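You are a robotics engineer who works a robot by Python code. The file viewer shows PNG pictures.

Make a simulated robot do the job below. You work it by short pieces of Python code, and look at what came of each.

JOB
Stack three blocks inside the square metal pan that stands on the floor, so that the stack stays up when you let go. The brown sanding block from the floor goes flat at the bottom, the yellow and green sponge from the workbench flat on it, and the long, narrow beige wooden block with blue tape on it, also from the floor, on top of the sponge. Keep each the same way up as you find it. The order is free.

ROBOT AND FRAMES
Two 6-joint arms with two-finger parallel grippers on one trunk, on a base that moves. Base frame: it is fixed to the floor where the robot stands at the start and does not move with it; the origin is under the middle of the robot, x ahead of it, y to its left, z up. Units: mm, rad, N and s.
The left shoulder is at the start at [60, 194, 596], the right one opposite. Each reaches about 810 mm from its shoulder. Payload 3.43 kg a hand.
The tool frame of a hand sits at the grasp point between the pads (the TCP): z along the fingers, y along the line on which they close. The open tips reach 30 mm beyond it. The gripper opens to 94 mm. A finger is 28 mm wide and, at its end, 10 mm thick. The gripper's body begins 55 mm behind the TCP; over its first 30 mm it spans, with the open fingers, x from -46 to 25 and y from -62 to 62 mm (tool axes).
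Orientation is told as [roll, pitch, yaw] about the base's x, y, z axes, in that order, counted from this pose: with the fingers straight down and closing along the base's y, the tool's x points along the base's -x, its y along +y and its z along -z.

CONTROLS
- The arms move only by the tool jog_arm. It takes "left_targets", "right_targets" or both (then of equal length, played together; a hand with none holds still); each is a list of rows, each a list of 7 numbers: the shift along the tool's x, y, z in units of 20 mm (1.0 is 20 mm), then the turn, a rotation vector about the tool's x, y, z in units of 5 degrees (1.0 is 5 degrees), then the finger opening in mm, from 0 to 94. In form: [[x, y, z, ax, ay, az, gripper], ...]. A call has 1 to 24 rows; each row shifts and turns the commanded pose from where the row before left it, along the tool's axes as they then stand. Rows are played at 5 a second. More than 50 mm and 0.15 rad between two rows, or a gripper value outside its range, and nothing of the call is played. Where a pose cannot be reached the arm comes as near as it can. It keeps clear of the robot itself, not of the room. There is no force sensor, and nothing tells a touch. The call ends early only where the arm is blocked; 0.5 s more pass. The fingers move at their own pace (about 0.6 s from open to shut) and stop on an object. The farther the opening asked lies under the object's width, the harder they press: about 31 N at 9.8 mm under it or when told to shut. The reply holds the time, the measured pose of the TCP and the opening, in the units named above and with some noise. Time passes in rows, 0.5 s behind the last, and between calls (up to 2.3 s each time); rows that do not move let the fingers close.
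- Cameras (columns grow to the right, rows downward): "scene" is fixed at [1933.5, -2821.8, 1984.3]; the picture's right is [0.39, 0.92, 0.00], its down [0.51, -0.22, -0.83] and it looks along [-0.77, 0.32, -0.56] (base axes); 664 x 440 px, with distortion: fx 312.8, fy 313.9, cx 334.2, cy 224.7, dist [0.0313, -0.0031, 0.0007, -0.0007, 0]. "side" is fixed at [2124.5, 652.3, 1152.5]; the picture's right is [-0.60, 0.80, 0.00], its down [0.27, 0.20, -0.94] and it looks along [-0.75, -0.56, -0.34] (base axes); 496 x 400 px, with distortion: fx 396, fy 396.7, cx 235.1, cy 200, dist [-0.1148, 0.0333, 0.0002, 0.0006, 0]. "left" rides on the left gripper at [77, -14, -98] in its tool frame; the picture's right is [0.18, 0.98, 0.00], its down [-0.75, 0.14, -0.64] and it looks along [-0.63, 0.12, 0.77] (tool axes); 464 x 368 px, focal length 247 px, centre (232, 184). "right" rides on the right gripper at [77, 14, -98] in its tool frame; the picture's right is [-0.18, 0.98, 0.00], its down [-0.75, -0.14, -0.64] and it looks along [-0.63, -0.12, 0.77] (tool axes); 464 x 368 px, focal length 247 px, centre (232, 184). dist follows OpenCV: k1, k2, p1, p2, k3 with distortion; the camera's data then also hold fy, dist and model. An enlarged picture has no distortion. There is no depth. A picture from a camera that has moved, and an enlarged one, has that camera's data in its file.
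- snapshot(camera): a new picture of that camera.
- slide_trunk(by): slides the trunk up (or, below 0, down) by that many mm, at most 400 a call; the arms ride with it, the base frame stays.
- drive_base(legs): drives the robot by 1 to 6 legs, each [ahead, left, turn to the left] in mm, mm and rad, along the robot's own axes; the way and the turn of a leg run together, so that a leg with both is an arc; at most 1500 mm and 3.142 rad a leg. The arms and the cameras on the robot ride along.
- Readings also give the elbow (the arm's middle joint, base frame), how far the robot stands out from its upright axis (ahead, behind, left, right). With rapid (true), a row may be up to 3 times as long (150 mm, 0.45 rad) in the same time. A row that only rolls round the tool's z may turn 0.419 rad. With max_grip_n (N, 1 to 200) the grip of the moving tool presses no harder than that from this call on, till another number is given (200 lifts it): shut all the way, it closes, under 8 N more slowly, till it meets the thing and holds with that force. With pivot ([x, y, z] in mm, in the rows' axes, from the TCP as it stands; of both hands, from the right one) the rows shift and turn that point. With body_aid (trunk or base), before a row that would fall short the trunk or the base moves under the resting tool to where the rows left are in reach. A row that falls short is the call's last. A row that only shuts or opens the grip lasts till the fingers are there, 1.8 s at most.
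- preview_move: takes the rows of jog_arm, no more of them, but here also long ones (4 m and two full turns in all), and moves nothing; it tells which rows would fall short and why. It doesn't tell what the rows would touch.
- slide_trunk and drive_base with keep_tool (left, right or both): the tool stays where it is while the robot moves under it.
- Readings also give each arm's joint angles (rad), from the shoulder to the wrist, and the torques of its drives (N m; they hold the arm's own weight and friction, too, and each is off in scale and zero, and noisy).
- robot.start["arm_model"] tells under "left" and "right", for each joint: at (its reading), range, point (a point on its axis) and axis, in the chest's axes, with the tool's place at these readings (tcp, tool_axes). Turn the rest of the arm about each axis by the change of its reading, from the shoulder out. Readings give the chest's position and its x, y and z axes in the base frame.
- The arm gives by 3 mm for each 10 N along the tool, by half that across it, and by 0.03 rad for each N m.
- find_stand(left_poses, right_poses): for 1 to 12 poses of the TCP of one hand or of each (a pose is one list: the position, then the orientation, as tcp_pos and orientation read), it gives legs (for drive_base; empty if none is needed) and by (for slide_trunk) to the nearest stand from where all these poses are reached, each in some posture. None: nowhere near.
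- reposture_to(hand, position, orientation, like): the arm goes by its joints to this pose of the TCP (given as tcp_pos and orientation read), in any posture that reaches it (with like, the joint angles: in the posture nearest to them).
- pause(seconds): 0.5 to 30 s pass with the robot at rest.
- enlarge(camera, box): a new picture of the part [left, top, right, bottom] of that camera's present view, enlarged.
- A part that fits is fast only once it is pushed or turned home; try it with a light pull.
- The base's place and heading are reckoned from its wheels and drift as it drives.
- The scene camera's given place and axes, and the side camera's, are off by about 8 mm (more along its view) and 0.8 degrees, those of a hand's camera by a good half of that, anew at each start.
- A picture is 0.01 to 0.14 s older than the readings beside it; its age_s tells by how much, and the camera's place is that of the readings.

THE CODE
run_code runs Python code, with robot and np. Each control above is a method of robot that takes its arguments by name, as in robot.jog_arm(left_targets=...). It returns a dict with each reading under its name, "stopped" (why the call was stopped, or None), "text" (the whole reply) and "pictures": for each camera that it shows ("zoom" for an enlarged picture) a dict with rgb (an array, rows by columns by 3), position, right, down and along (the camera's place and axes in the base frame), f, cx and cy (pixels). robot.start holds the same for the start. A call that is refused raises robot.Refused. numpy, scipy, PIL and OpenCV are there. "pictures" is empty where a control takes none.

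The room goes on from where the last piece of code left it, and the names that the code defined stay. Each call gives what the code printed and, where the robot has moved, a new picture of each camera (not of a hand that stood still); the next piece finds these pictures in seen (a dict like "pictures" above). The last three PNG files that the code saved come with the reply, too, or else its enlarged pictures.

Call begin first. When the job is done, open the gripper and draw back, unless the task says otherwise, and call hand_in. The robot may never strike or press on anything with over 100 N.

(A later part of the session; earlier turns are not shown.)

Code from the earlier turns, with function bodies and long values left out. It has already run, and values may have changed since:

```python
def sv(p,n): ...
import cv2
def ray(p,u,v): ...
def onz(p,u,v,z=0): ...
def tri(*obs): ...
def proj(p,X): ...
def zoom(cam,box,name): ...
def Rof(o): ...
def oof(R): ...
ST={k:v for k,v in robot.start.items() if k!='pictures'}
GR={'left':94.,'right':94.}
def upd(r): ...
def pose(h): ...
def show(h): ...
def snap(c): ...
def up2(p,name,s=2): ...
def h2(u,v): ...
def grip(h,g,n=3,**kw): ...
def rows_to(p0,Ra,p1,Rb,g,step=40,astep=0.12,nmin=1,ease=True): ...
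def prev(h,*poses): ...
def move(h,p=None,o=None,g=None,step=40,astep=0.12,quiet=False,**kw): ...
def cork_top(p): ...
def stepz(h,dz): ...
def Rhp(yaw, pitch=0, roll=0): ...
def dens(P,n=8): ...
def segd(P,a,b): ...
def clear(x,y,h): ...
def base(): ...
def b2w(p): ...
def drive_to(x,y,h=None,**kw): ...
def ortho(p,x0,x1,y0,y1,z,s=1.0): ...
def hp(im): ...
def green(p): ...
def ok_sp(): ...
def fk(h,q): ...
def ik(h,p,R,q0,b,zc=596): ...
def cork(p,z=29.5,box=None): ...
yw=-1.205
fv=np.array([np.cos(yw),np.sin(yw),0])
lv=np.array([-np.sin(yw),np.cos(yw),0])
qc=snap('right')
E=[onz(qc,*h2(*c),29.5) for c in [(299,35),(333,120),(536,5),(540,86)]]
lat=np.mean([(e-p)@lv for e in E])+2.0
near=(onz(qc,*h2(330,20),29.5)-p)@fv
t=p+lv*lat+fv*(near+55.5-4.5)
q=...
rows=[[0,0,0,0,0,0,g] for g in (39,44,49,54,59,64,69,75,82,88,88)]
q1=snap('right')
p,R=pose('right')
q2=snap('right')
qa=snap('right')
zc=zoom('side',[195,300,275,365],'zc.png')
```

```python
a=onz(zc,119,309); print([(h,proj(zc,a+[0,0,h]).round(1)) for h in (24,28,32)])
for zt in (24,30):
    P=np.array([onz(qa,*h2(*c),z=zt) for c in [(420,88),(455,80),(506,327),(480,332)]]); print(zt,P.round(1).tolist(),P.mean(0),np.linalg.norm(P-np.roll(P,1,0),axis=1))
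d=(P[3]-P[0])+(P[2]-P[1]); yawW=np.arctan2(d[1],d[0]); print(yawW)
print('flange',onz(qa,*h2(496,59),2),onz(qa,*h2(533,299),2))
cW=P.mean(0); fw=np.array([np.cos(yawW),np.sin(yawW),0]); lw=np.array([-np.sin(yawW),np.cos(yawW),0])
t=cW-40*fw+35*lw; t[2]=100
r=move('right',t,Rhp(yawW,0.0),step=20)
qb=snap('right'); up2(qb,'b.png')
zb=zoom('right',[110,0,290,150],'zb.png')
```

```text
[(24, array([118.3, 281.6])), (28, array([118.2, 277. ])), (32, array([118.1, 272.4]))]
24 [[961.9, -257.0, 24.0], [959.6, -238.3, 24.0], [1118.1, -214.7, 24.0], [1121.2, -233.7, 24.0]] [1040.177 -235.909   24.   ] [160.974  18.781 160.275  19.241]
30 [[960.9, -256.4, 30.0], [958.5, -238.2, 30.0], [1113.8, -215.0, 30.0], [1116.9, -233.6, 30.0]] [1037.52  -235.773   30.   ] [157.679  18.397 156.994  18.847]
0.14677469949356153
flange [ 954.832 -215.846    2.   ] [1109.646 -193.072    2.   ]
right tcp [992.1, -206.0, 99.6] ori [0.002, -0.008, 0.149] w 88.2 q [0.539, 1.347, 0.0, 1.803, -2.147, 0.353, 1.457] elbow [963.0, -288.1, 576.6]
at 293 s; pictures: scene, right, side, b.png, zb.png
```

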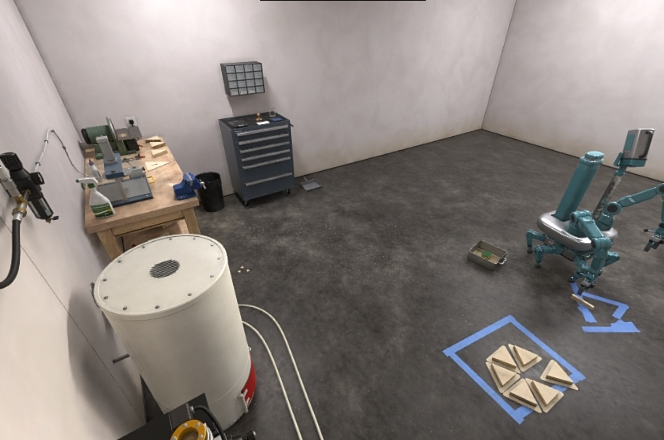

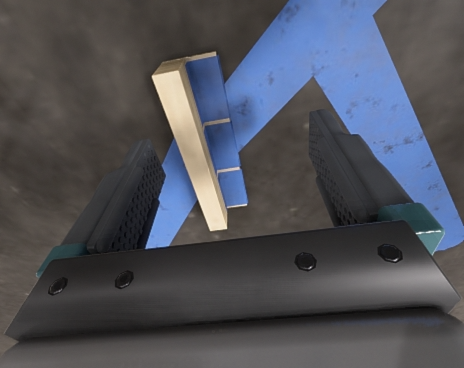

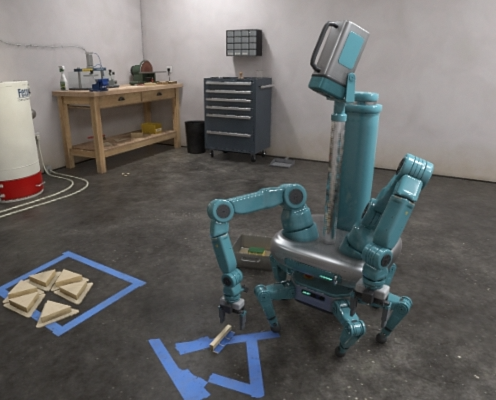

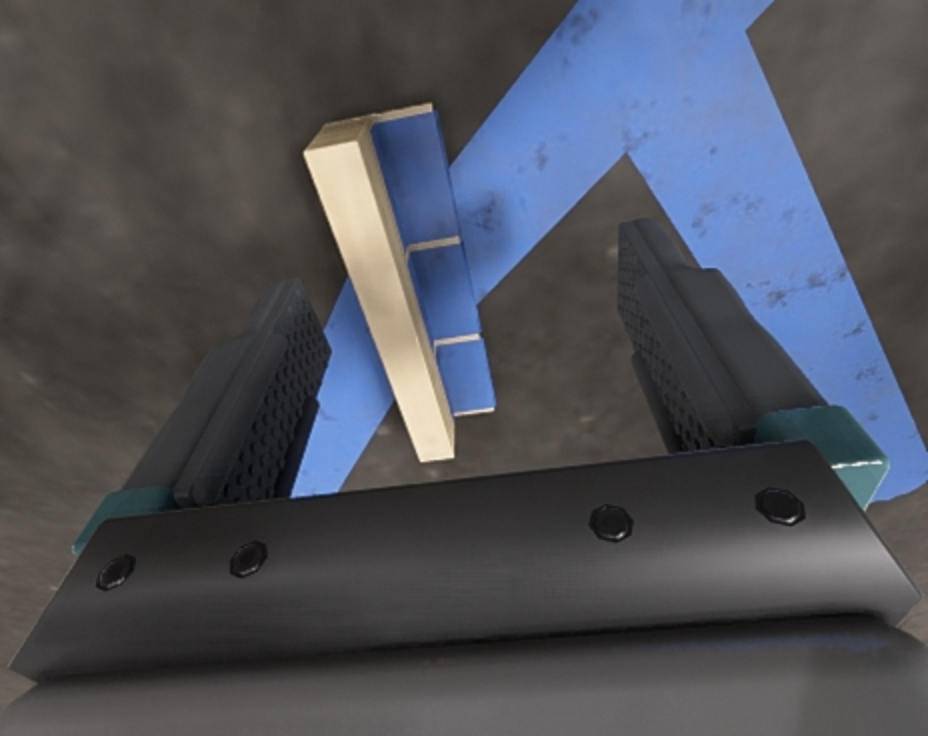

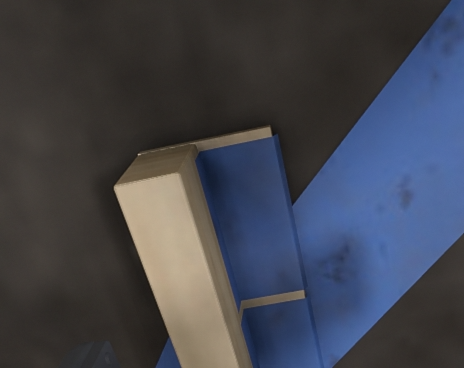

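```python
A=[(420,88),(455,80),(506,327),(480,332)]; B=[(304,152),(358,141),(448,459),(420,462)]
for a,b in zip(A,B): print(tri((qa,*h2(*a)),(qb,*h2(*b))))
P=np.array([onz(qb,*h2(*c),z=30) for c in B]); print(P,P.mean(0))
d=(P[3]-P[0])+(P[2]-P[1]); yawW=np.arctan2(d[1],d[0]); print(yawW)
fw=np.array([np.cos(yawW),np.sin(yawW),0]); lw=np.array([-np.sin(yawW),np.cos(yawW),0])
cW=P.mean(0)+2*lw
r=move('right',[cW[0],cW[1],80],Rhp(yawW,0.0),g=50,step=15)
qc=snap('right'); up2(qc,'a.png')
r=move('right',[cW[0],cW[1],42],Rhp(yawW,0.0),step=10)
print(ST['right_joint torques'])
qd=snap('right'); up2(qd,'b.png')
zc=zoom('side',[195,305,255,360],'zc.png')
```

```text
(array([ 959.649, -255.823,   36.473]), [0.1, 0.1])
(array([ 956.849, -238.065,   38.286]), [0.3, 0.3])
(array([1106.189, -217.639,   39.341]), [2.3, 2.3])
(array([1113.745, -234.16 ,   33.891]), [0.7, 0.7])
[[ 961.433 -257.919   30.   ]
 [ 958.774 -239.977   30.   ]
 [1116.266 -220.652   30.   ]
 [1118.126 -235.504   30.   ]] [1038.65  -238.513   30.   ]
0.13207766325994252
right tcp [1038.1, -238.5, 79.6] ori [0.0, 0.007, 0.131] w 50.3 q [0.55, 1.415, 0.0, 1.525, -1.517, 0.302, 0.803] elbow [964.5, -282.8, 550.1]
right tcp [1040.4, -234.6, 40.9] ori [-0.004, 0.0, 0.13] w 50.3 q [0.574, 1.534, 0.0, 1.388, -1.504, 0.297, 0.764] elbow [960.4, -279.7, 517.0]
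[-4.01, -12.9, -0.23, -1.28, -0.03, 0.13, 0.02]
at 296 s; pictures: scene, right, side, a.png, b.png, zc.png
```

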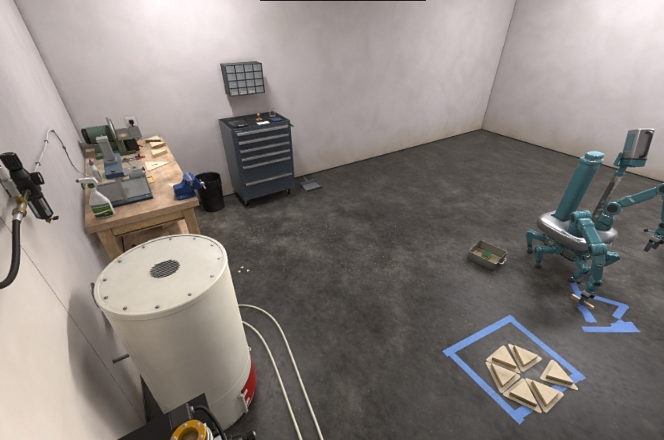

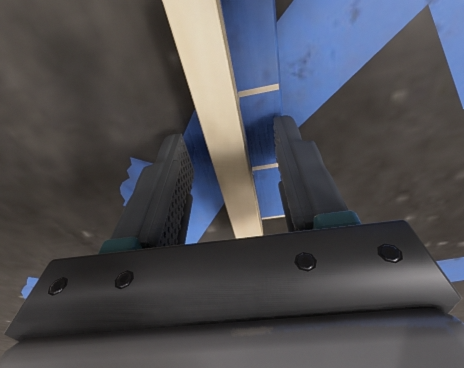

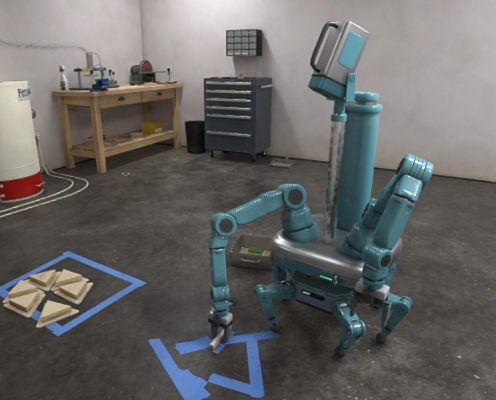

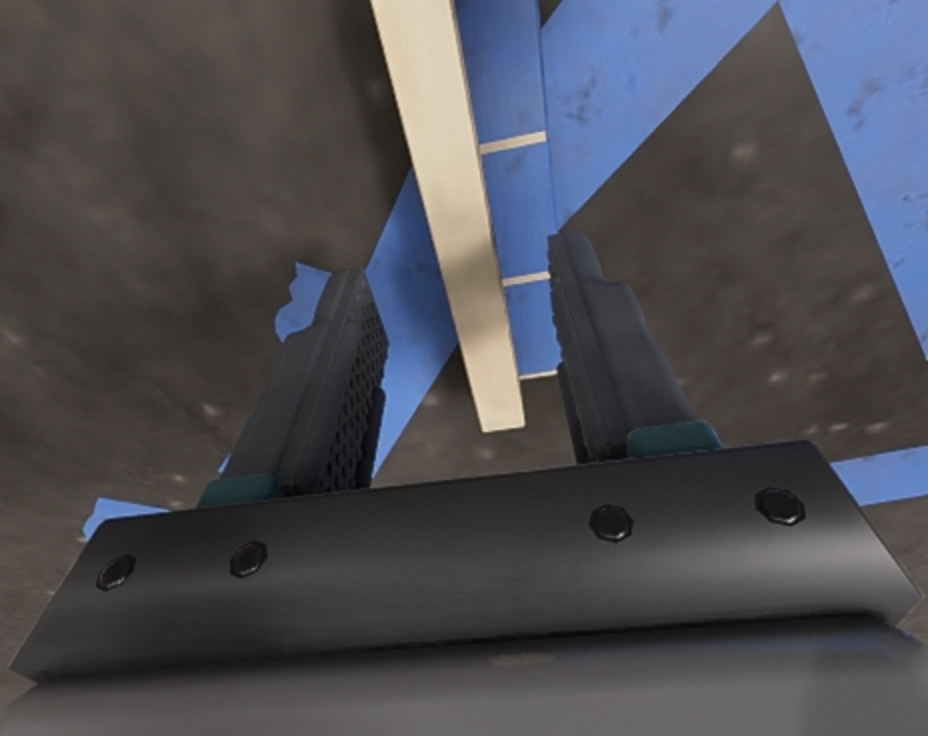

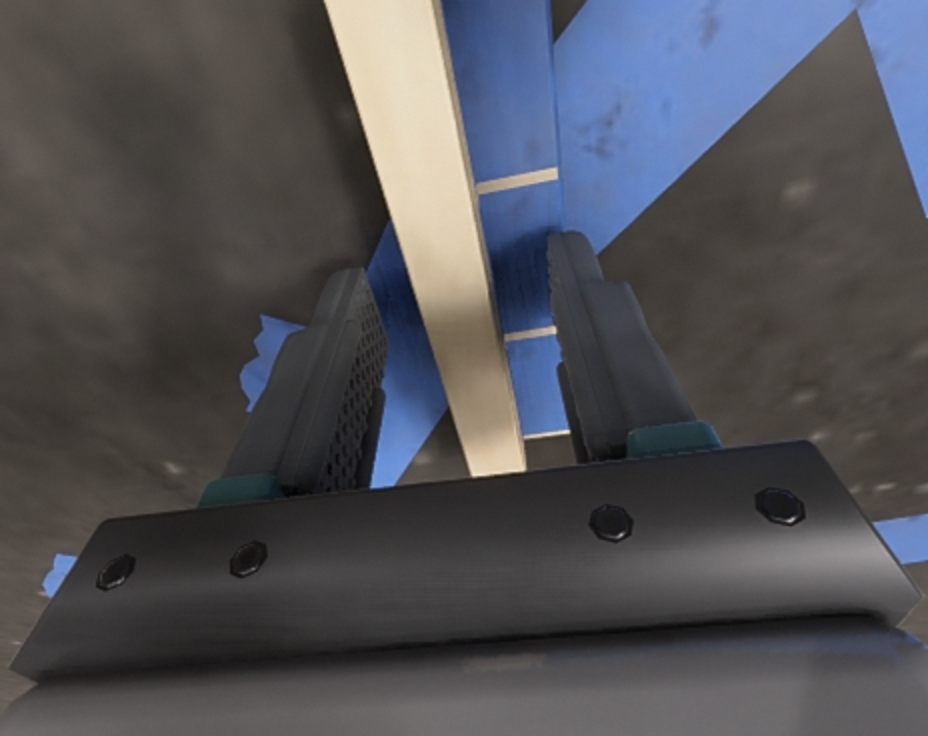

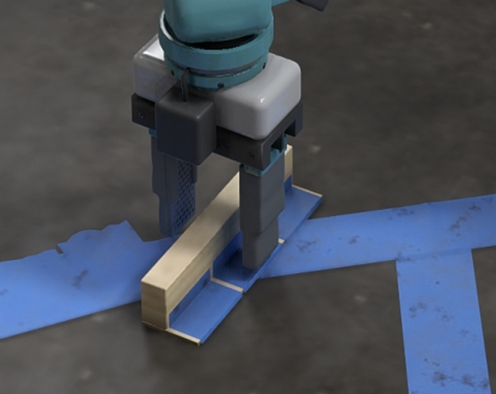

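```python
p,R=pose('right')
m=[onz(qd,*h2(*c),2.5)-p for c in [(517,181),(531,334),(546,435)]]
print([round(e@fw,1) for e in m])
E=[onz(qd,*h2(*c),33)-p for c in [(325,0),(470,472),(433,0),(521,468)]]
print([(round(e@fw,1),round(e@lw,1)) for e in E])
df=(m[0]@fw+m[1]@fw)/2; dl=np.mean([e@lw for e in E])+2.3
dyaw=np.mean([np.arctan2((E[1]-E[0])@lw,(E[1]-E[0])@fw),np.arctan2((E[3]-E[2])@lw,(E[3]-E[2])@fw)])
print(df,dl,dyaw)
t=p+df*fw+dl*lw; t[2]=36.5
r=move('right',t,Rhp(yawW+dyaw,0),step=4)
print(ST['right_joint torques'])
for g in (38,28): r=grip('right',g,2)
r=grip('right',0,4)
GRASP_W=pose('right'); W_W=ST['right_gripper_width']
qe=snap('right'); up2(qe,'a.png')
p,R=pose('right')
r=move('right',p+[0,0,25],step=8)
upd(robot.pause(seconds=2)); show('right')
qf=snap('right'); up2(qf,'b.png')
zc=zoom('side',[195,300,255,355],'zc.png')
```

```text
[np.float64(-30.2), np.float64(22.5), np.float64(74.6)]
[(np.float64(-78.6), np.float64(-11.9)), (np.float64(54.6), np.float64(-10.2)), (np.float64(-75.0), np.float64(6.7)), (np.float64(55.6), np.float64(7.3))]
-3.8407768174493917 0.28215685689669723 0.00820325933083872
right tcp [1036.2, -233.7, 37.1] ori [0.002, -0.005, 0.141] w 50.3 q [0.585, 1.543, 0.0, 1.386, -1.529, 0.284, 0.77] elbow [958.7, -277.9, 515.2]
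[-4.05, -12.61, -0.25, -1.03, -0.03, 0.12, 0.0]
right tcp [1036.2, -233.7, 37.1] ori [0.003, -0.006, 0.148] w 38.2 q [0.585, 1.545, 0.0, 1.386, -1.529, 0.284, 0.761] elbow [958.7, -277.9, 515.2]
right tcp [1036.2, -233.7, 37.1] ori [0.003, -0.006, 0.148] w 28.1 q [0.585, 1.543, 0.0, 1.386, -1.529, 0.284, 0.761] elbow [958.7, -277.9, 515.2]
right tcp [1036.6, -233.9, 36.8] ori [0.002, -0.004, 0.148] w 17.0 q [0.585, 1.543, 0.0, 1.388, -1.531, 0.286, 0.763] elbow [956.8, -277.3, 512.8]
right tcp [1036.6, -235.7, 62.6] ori [0.002, -0.006, 0.148] w 17.0 q [0.569, 1.464, 0.0, 1.484, -1.581, 0.288, 0.833] elbow [962.2, -282.2, 537.3]
right tcp [1036.5, -235.6, 62.4] ori [0.003, -0.006, 0.148] w 16.9 q [0.569, 1.466, 0.0, 1.484, -1.581, 0.288, 0.833] elbow [962.2, -282.2, 537.3]
at 303 s; pictures: scene, right, side, a.png, b.png, zc.png
```

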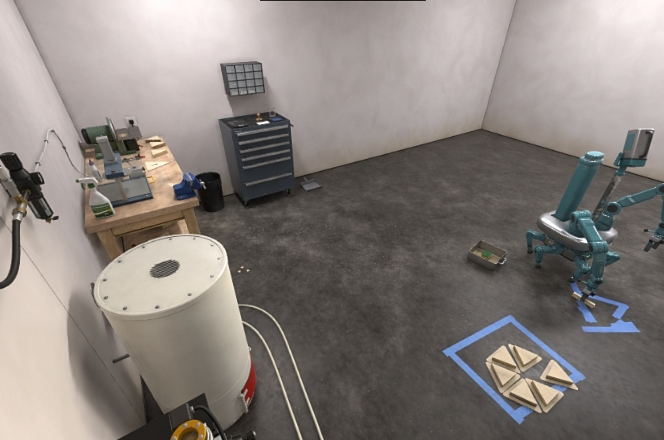

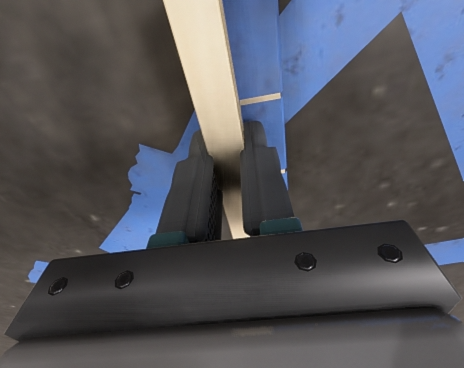

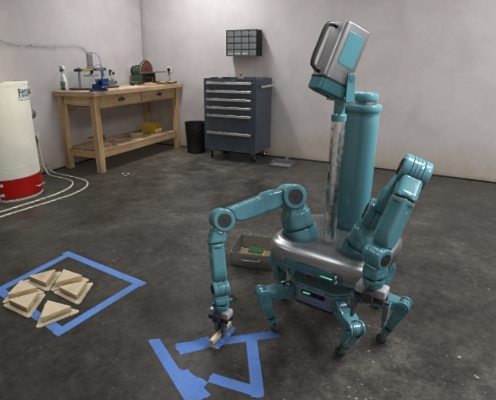

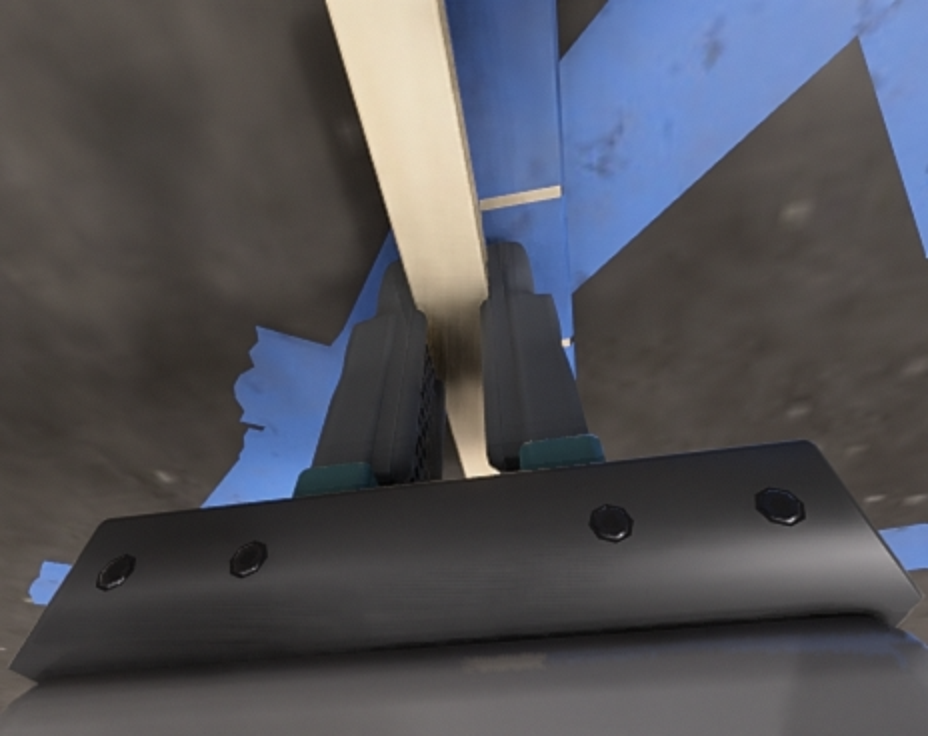

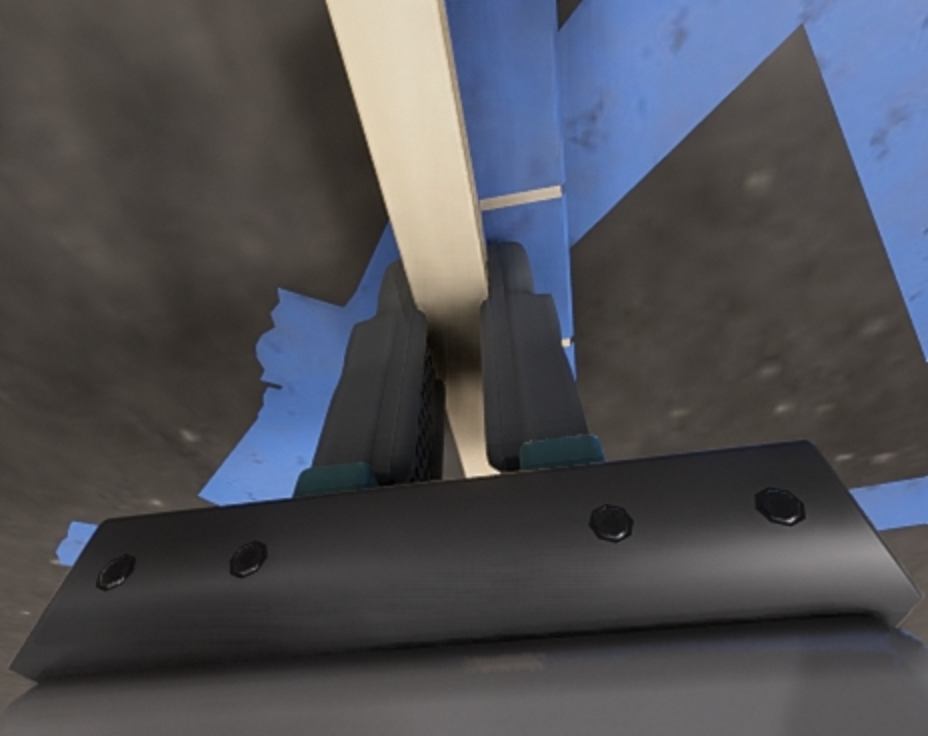

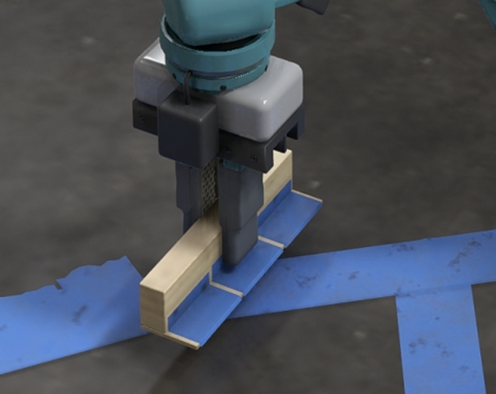

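```python
def ok_w():
    w=ST['right_gripper_width']; print('w',w); return abs(w-17)<1.0
r=move('right',[1045,-215,180],Rhp(0.0,0),step=15)
if ok_w(): r=drive_to(10,40)
if ok_w(): r=move('right',[330,-450,200],Rhp(-1.2,0),step=15,astep=0.08)
ok_w()
qa=snap('right'); up2(qa,'a.png')
```

```text
right tcp [1045.9, -214.2, 178.9] ori [-0.003, 0.002, 0.001] w 16.9 q [0.421, 1.136, 0.0, 1.826, -1.473, 0.325, 1.019] elbow [966.3, -274.9, 650.9]
w 16.9
base [-0.3, 37.3, -0.006] stands [466.0, 298.0, 401.0, 417.0] dt 8.3
w 16.9
right tcp [330.6, -447.3, 201.1] ori [0.0, 0.003, -1.201] w 16.9 q [0.89, 0.946, 0.0, 1.745, -0.902, 0.278, 1.157] elbow [234.6, -414.8, 670.6]
w 16.9
at 318 s; pictures: scene, right, left, side, a.png
```

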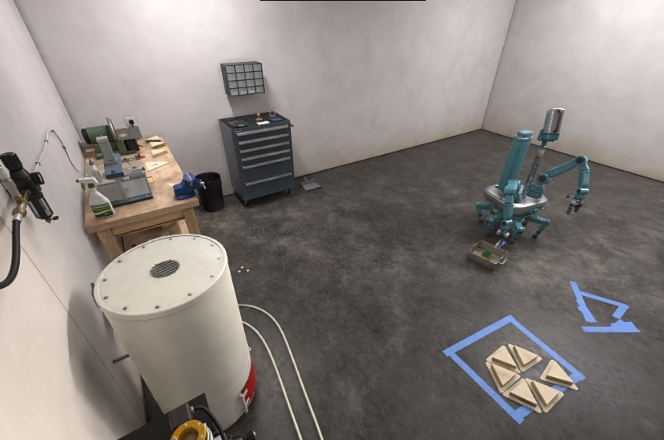

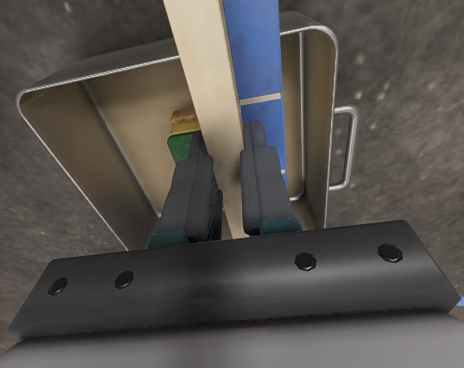

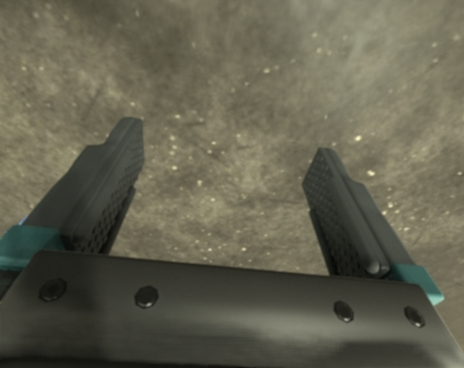

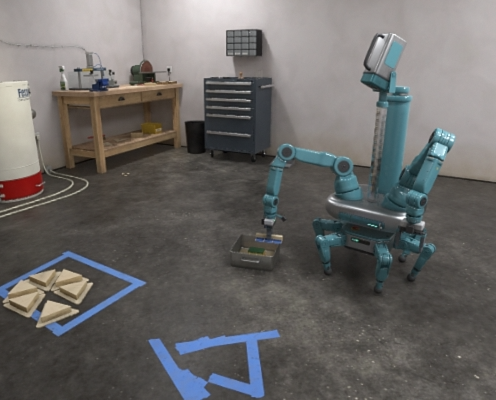

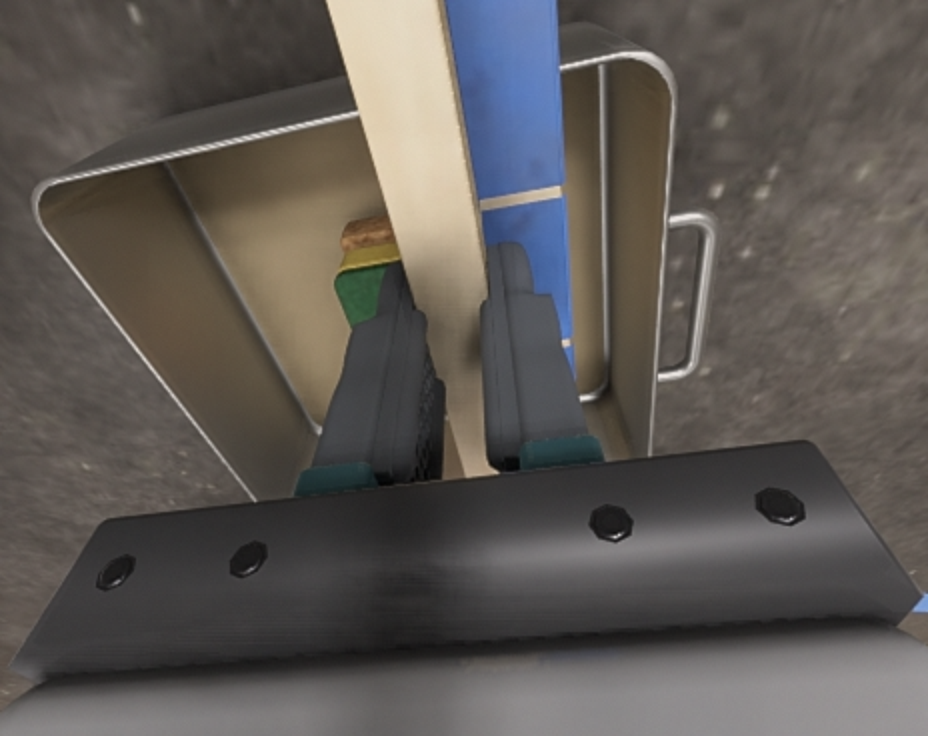

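```python
def sponge_rect(p,z=62):
    a=p['rgb'].astype(int); m=((a[...,1]-a[...,0]>12)&(a[...,1]-a[...,2]>8)).astype(np.uint8)
    m=cv2.morphologyEx(m,cv2.MORPH_OPEN,np.ones((3,3)))
    n,l,st,_=cv2.connectedComponentsWithStats(m); k=1+np.argmax(st[1:,4])
    pts=np.array([onz(p,u,v,z)[:2] for v,u in np.argwhere(l==k)],np.float32)
    return cv2.minAreaRect(pts)
print('earlier',sponge_rect(q2))
print('corner now',onz(qa,*h2(331,275),62),'earlier',onz(q2,*h2(385,127),62))
B0=np.array([318,-559,0.])
r=move('right',B0+75*lv+[0,0,180],Rhp(-1.2,0),step=15)
qb=snap('right'); up2(qb,'a.png'); print(sponge_rect(qb))
r=move('right',B0-85*lv+[0,0,180],Rhp(-1.2,0),step=15)
qc=snap('right'); up2(qc,'b.png'); print(sponge_rect(qc))
for z in (58,62,66): print(z,sponge_rect(qb,z),sponge_rect(qc,z))
```

```text
earlier ((314.5279541015625, -555.7675170898438), (65.23686218261719, 96.75552368164062), 20.967031478881836)
corner now [ 267.594 -514.645   62.   ] earlier [ 268.008 -522.203   62.   ]
right tcp [387.0, -533.6, 179.6] ori [0.006, 0.001, -1.201] w 16.9 q [0.913, 1.161, 0.0, 1.159, -0.387, 0.574, 0.581] elbow [241.8, -419.0, 599.5]
((315.677001953125, -546.6185302734375), (65.71234130859375, 96.00167846679688), 21.027389526367188)
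right tcp [238.4, -590.5, 181.7] ori [-0.006, -0.003, -1.199] w 16.9 q [1.206, 1.04, 0.0, 1.349, -0.302, 0.442, 0.241] elbow [161.7, -460.3, 626.8]
((319.17242431640625, -548.7453002929688), (65.64105224609375, 91.15636444091797), 21.076784133911133)
58 ((314.63885498046875, -548.2757568359375), (66.9343490600586, 97.78688049316406), 21.027265548706055) ((320.9285888671875, -549.3876342773438), (66.85102081298828, 92.83662414550781), 21.076860427856445)
62 ((315.677001953125, -546.6185302734375), (65.71234130859375, 96.00167846679688), 21.027389526367188) ((319.17242431640625, -548.7453002929688), (65.64105224609375, 91.15636444091797), 21.076784133911133)
66 ((316.71502685546875, -544.9613037109375), (64.49037170410156, 94.21638488769531), 21.027292251586914) ((317.416259765625, -548.10302734375), (64.43106079101562, 89.47607421875), 21.076814651489258)
at 323 s; pictures: scene, right, side, a.png, b.png
```

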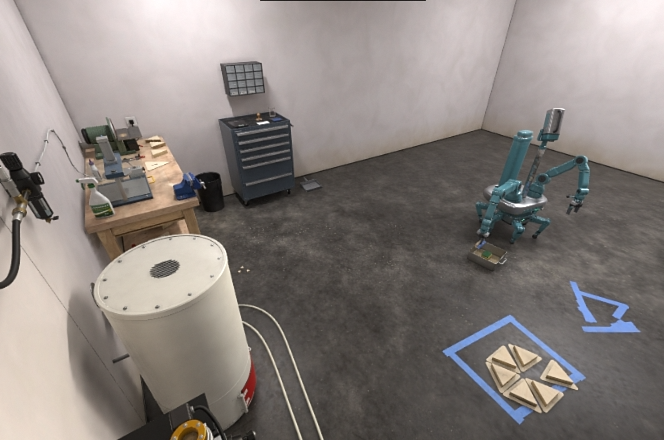

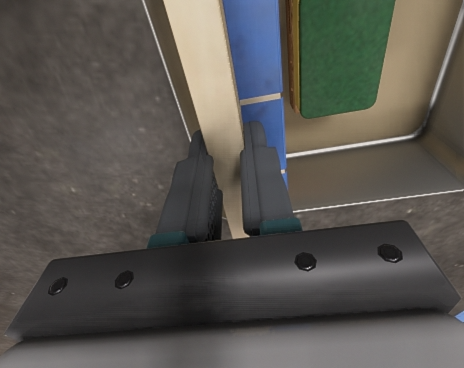

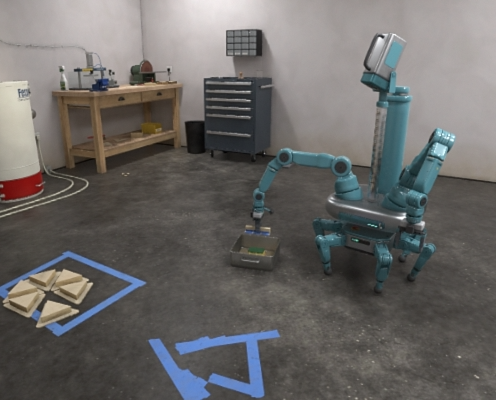

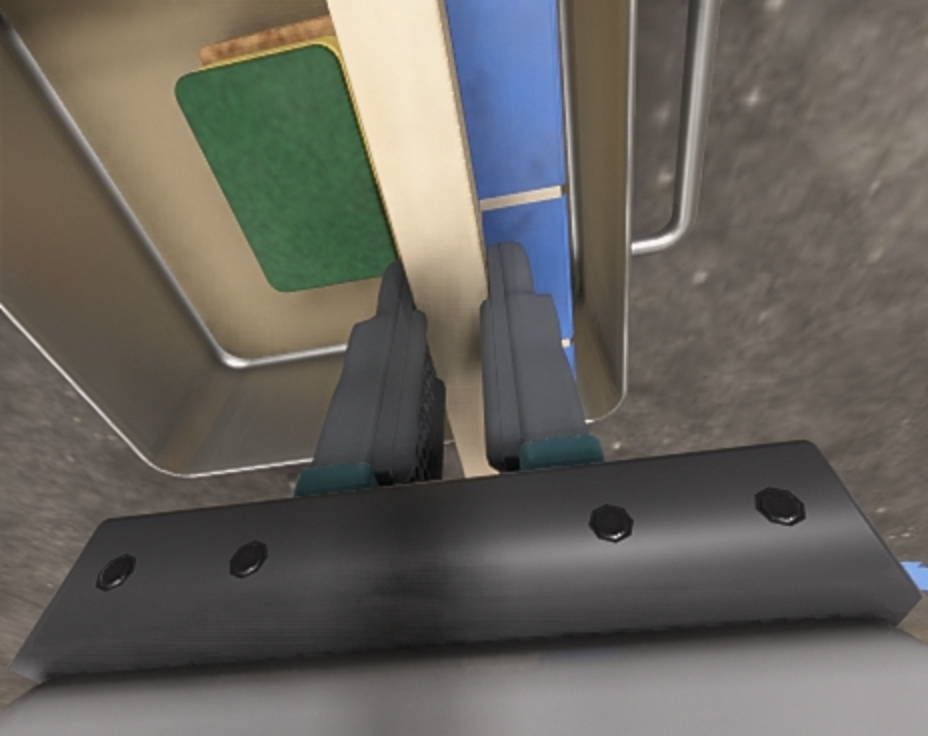

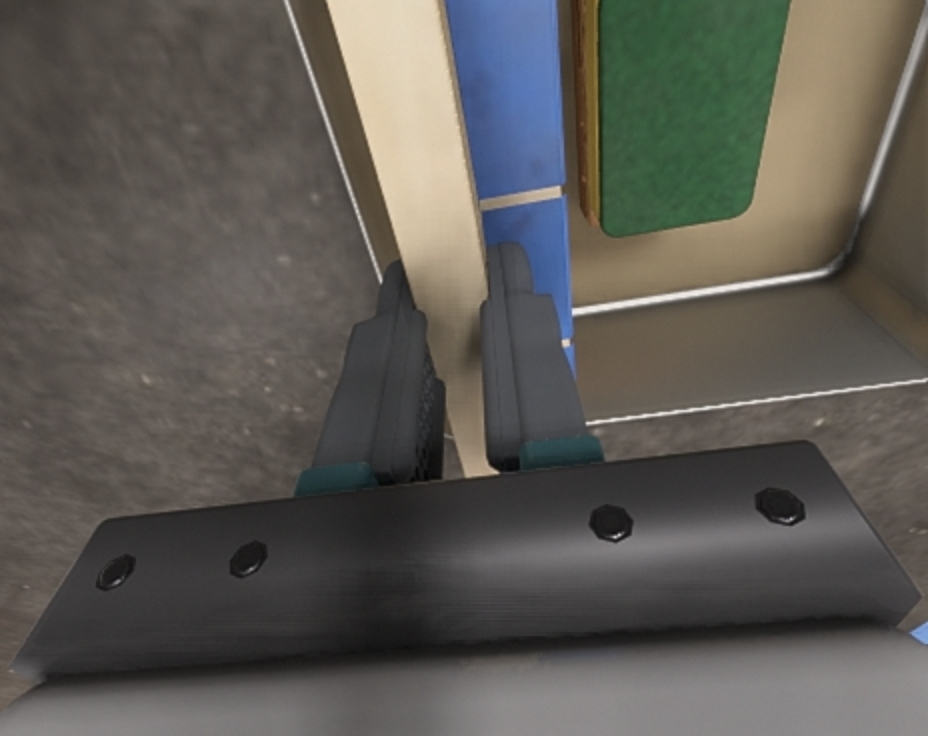

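```python
yw=-1.203; fv=np.array([np.cos(yw),np.sin(yw),0]); lv=np.array([-np.sin(yw),np.cos(yw),0])
SC=np.array([318.3,-546.2,0]); T=SC-4.5*lv
r=move('right',T+[0,0,170],Rhp(yw,0),step=15)
r=move('right',T+[0,0,116],Rhp(yw,0),step=10)
r=move('right',T+[0,0,111],Rhp(yw,0),step=5)
print(ST['right_joint torques'])
qd=snap('right'); up2(qd,'a.png')
zc=zoom('side',[228,222,284,270],'zc.png')
zd=zoom('scene',[470,236,510,268],'zd.png')
```

```text
right tcp [313.4, -547.2, 169.3] ori [0.007, 0.0, -1.199] w 16.9 q [1.045, 1.094, 0.0, 1.337, -0.405, 0.435, 0.49] elbow [205.9, -439.8, 615.6]
right tcp [313.6, -548.1, 115.3] ori [0.0, -0.004, -1.211] w 16.9 q [1.061, 1.264, 0.0, 1.162, -0.408, 0.436, 0.489] elbow [209.4, -435.6, 562.1]
right tcp [314.9, -548.2, 111.4] ori [-0.007, 0.003, -1.201] w 16.9 q [1.058, 1.283, 0.0, 1.133, -0.407, 0.456, 0.478] elbow [212.5, -436.7, 556.9]
[-2.66, -15.37, -0.29, -3.11, -0.01, 0.08, 0.0]
at 328 s; pictures: scene, right, side, a.png, zc.png, zd.png
```

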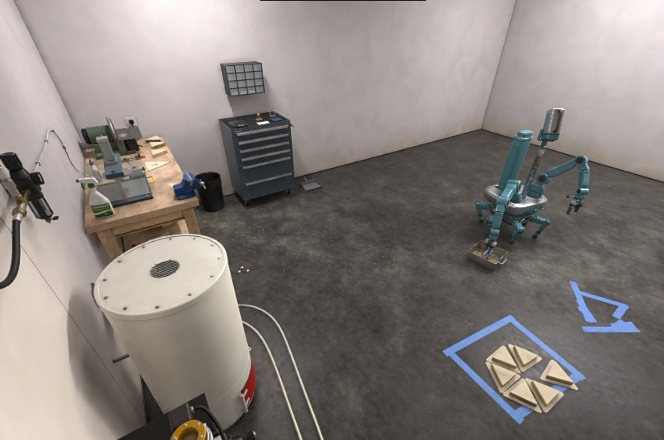

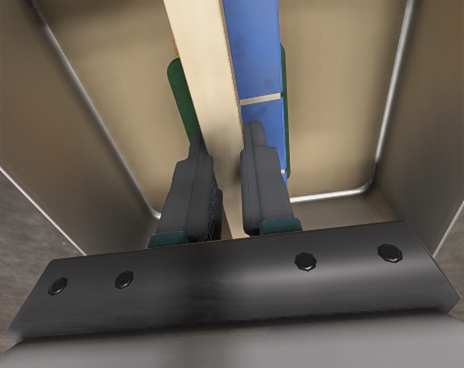

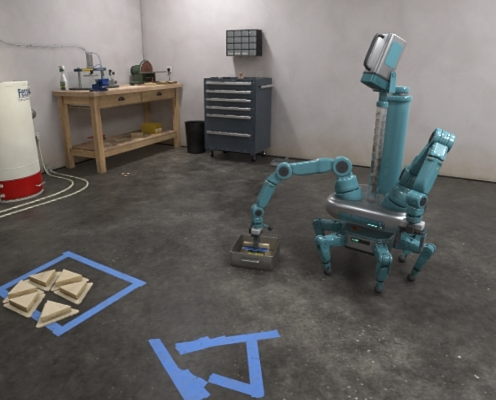

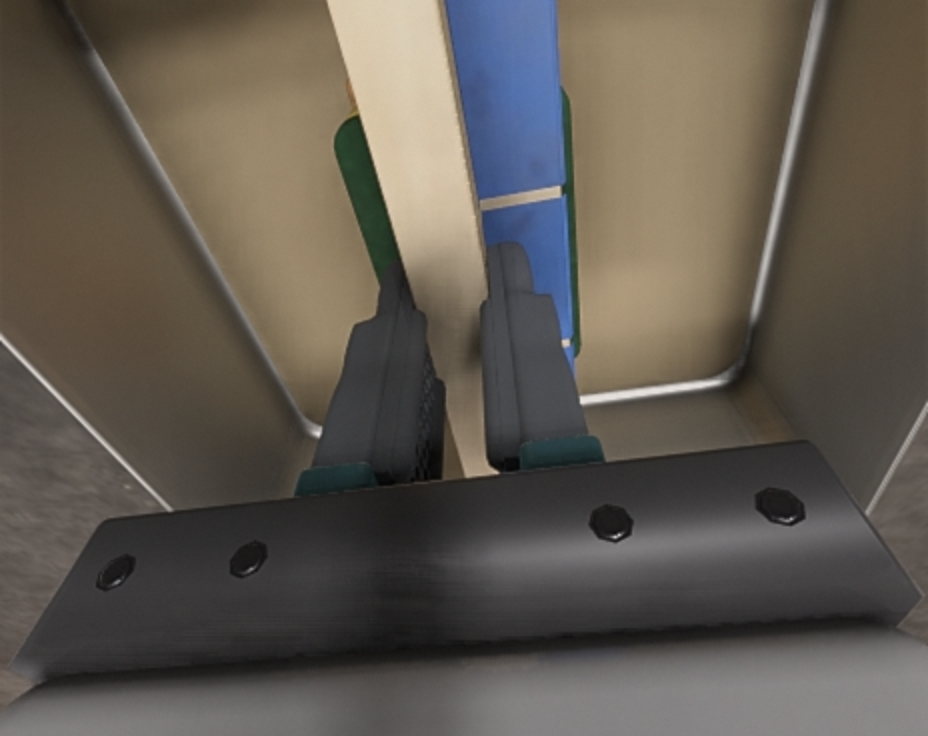

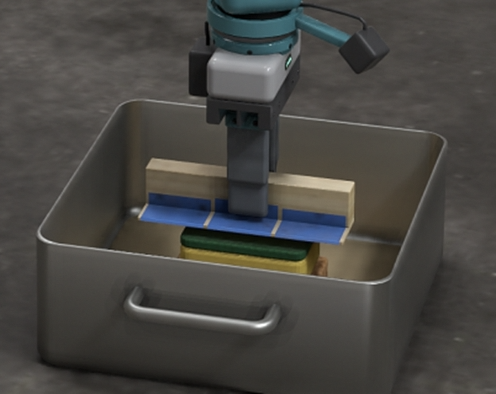

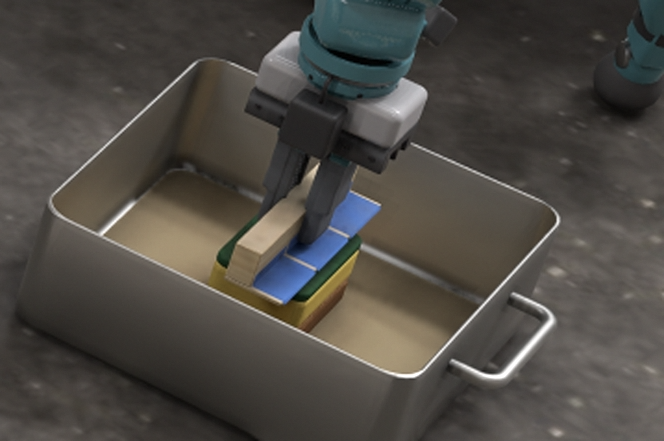

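```python
tt=[]
for i in range(3):
    upd(robot.pause(seconds=0.5)); tt.append(ST['right_joint torques'])
t0=np.mean(tt,0); print(t0)
for dz in (-3,-3,-2,-1.5,-1.5,-1.5,-1.5):
    stepz('right',dz); t=np.array(ST['right_joint torques'])
    if t[1]-t0[1]>0.9 and t[3]-t0[3]>0.25: print('touch'); break
qd=snap('right'); up2(qd,'a.png')
zc=zoom('side',[238,234,274,264],'zc.png')
zd=zoom('scene',[470,236,510,268],'zd.png')
```

```text
[ -2.657 -16.03   -0.163  -3.017   0.053   0.167  -0.023]
-3 [315.2, -546.7, 107.6] [-0.007, 0.003, -1.199] 16.9 [-2.18, -15.91, -0.23, -3.41, 0.15, 0.16, -0.07]
-3 [315.4, -548.2, 106.6] [-0.007, 0.001, -1.201] 16.9 [-2.39, -15.46, -0.28, -3.26, 0.14, 0.21, -0.06]
-2 [315.1, -547.5, 103.8] [-0.007, 0.001, -1.201] 16.9 [-2.57, -15.36, -0.27, -3.22, 0.13, 0.23, -0.09]
-1.5 [315.0, -547.1, 104.1] [-0.005, 0.002, -1.199] 16.9 [-2.35, -14.57, -0.2, -3.14, 0.13, 0.24, -0.09]
-1.5 [316.3, -546.7, 101.9] [-0.005, 0.0, -1.201] 16.9 [-2.3, -13.92, -0.34, -2.02, -0.01, 0.22, 0.02]
touch
at 333 s; pictures: scene, right, side, a.png, zc.png, zd.png
```

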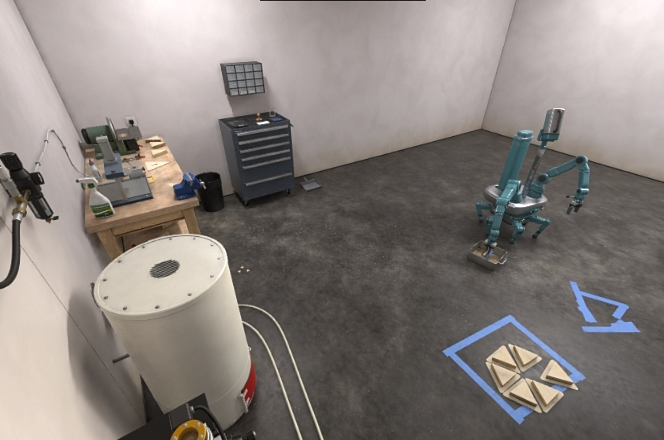

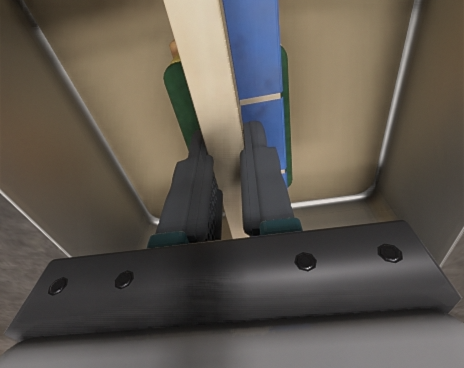

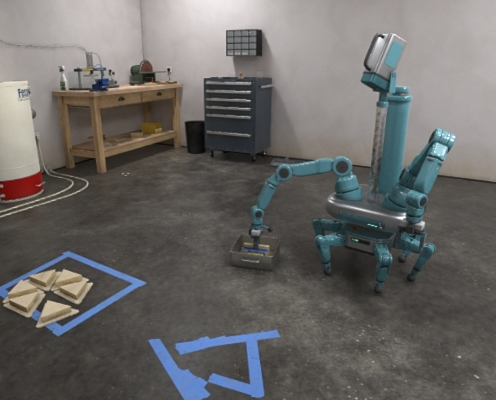

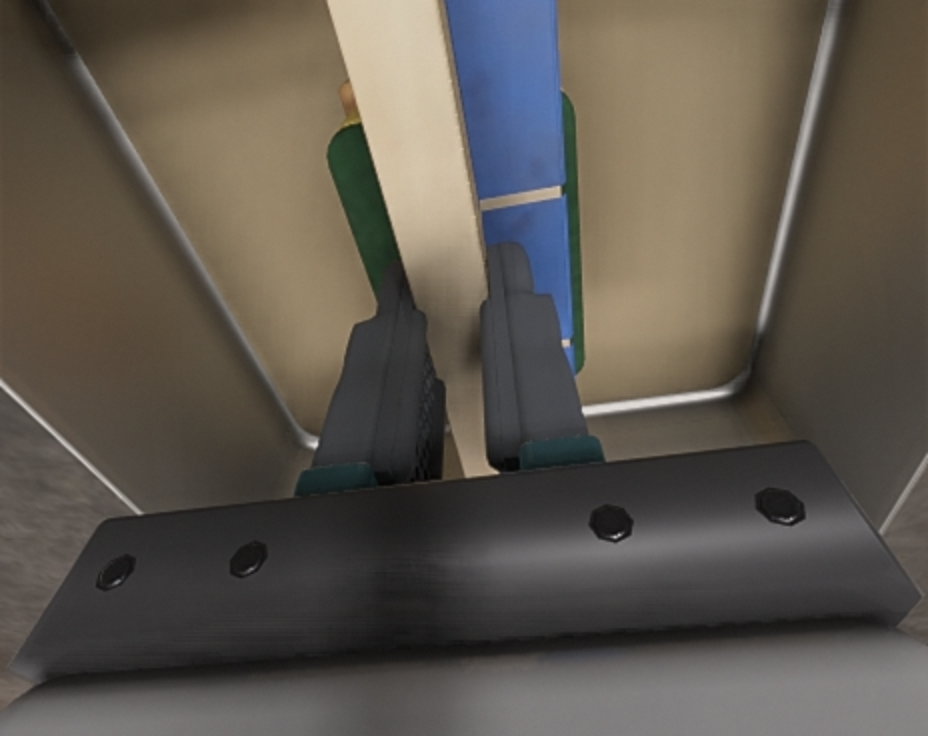

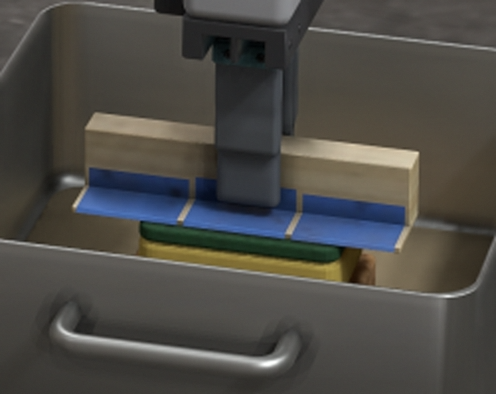

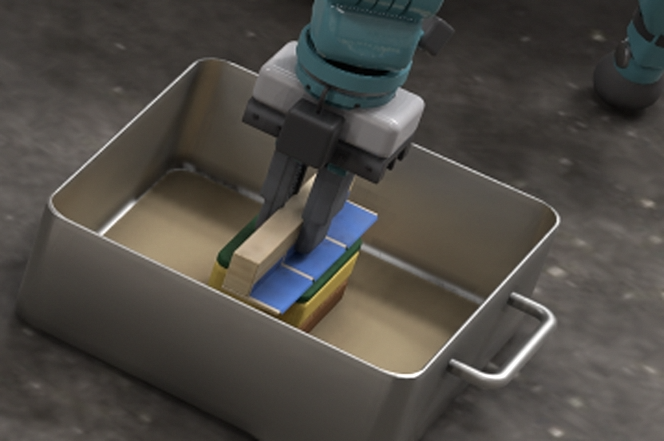

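```python
stepz('right',1)
rows=[[0,0,0,0,0,0,g] for g in (12,17,21,25,30,36,44,50,50)]
GR['right']=50; upd(robot.jog_arm(right_targets=rows)); show('right')
q1=snap('right'); up2(q1,'a.png')
p,R=pose('right')
r=move('right',p+[0,0,70],step=10)
r=move('right',p+[0,0,150]-70*fv,Rhp(yw,0.0),g=94,step=20)
q2=snap('right'); up2(q2,'b.png')
zc=zoom('side',[228,228,284,273],'zc.png')
```

```text
1 [316.5, -547.0, 102.1] [-0.005, 0.002, -1.201] 16.9 [-2.44, -13.99, -0.26, -2.86, 0.14, 0.23, -0.06]
right tcp [314.6, -546.7, 101.4] ori [-0.003, 0.0, -1.199] w 50.3 q [1.063, 1.311, 0.0, 1.105, -0.401, 0.449, 0.469] elbow [214.2, -433.6, 548.4]
right tcp [315.9, -546.9, 171.1] ori [-0.001, 0.001, -1.199] w 50.3 q [1.038, 1.089, 0.0, 1.339, -0.424, 0.443, 0.515] elbow [211.7, -441.7, 616.5]
right tcp [288.7, -481.3, 252.1] ori [-0.001, -0.001, -1.197] w 93.9 q [0.986, 0.771, 0.0, 1.841, -0.7, 0.302, 0.855] elbow [194.2, -421.4, 717.8]
at 341 s; pictures: scene, right, side, a.png, b.png, zc.png
```

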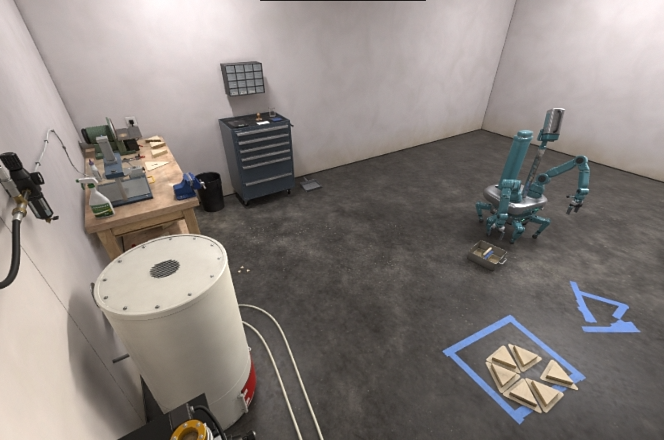

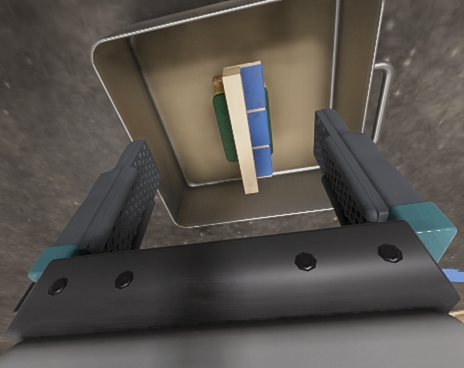

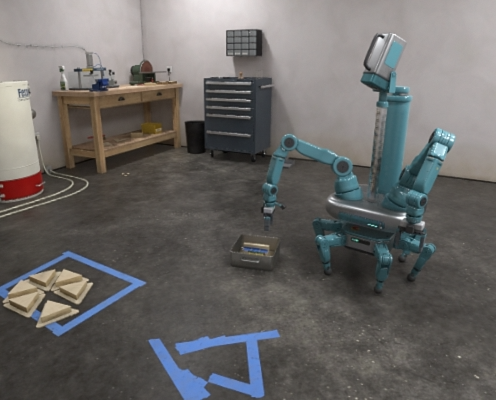

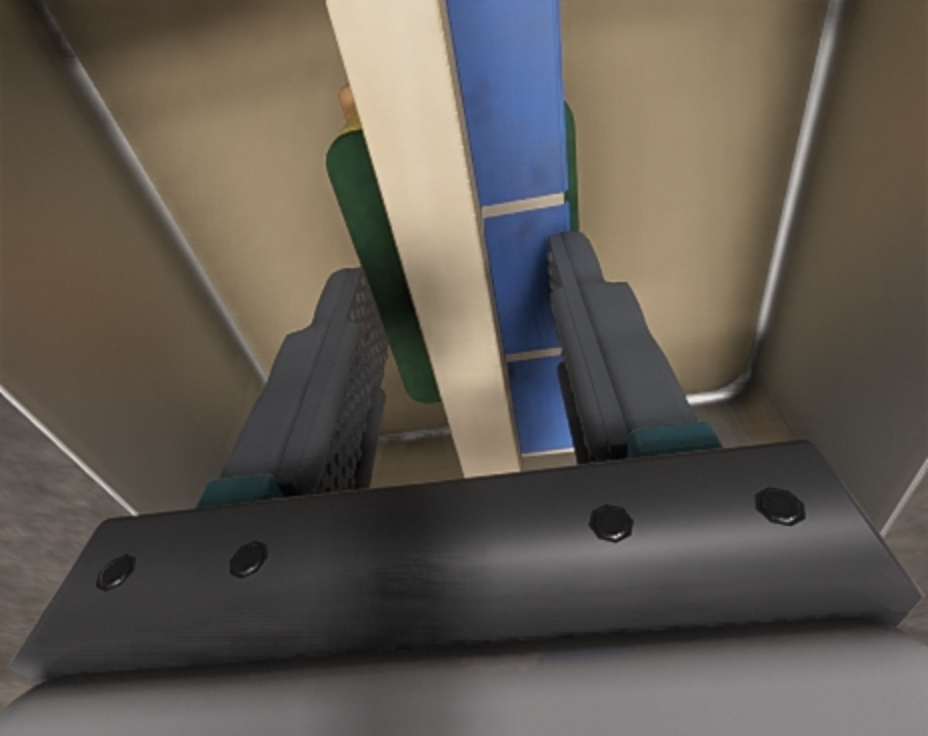

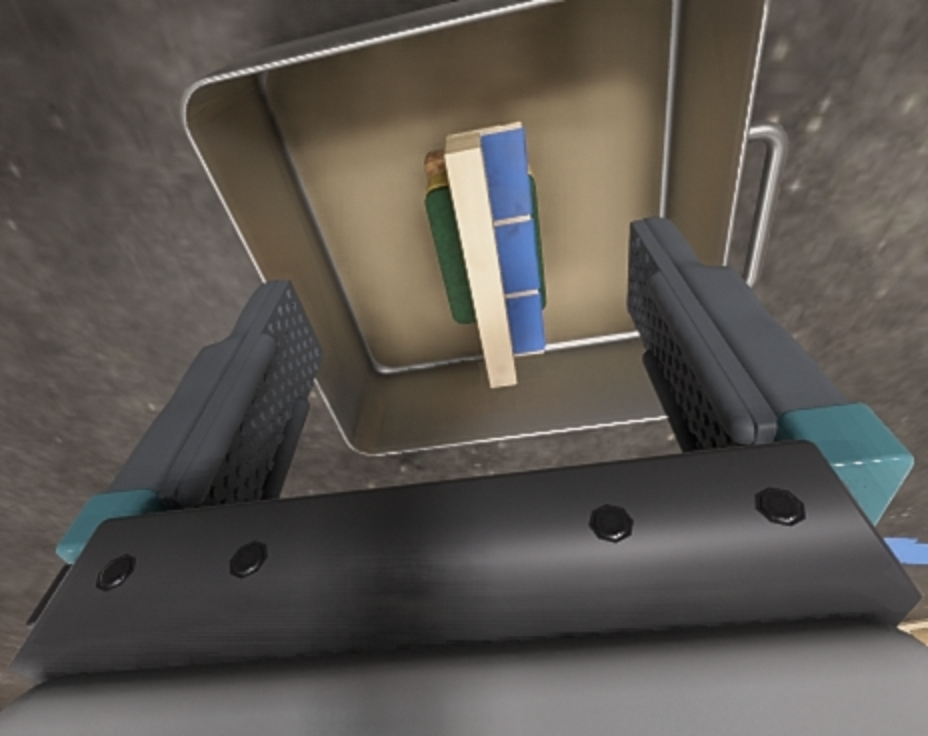

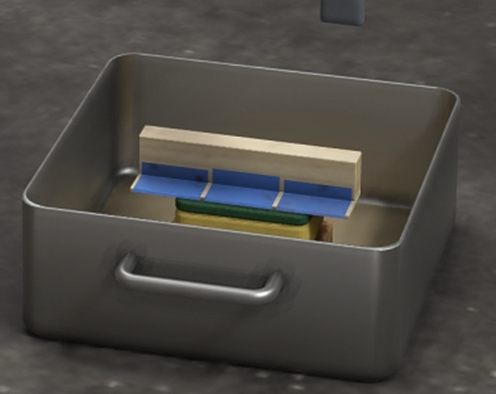

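```python
r=move('right',[370,-300,380],Rhp(-0.8,0.0),step=25)
z_a=zoom('side',[228,228,284,273],'zc.png')
upd(robot.pause(seconds=10))
z_b=zoom('side',[228,228,284,273],'zc.png')
def sm(z): return cv2.GaussianBlur(z['rgb'].astype(np.float32).mean(2),(0,0),1.5)[110:250,120:380]
print('shift px',cv2.phaseCorrelate(sm(z_a),sm(z_b)))
zd=zoom('scene',[465,232,515,274],'zd.png')
ze=zoom('right',[60,40,300,230],'ze.png')
```

```text
right tcp [372.5, -301.1, 379.6] ori [-0.006, 0.005, -0.81] w 93.9 q [0.41, 0.473, 0.0, 2.168, -0.756, 0.482, 1.068] elbow [225.3, -313.3, 824.2]
shift px ((0.0033923580572547962, -0.003695358730794851), 0.9940792294318784)
at 354 s; pictures: scene, right, side, zc.png, zd.png, ze.png
```

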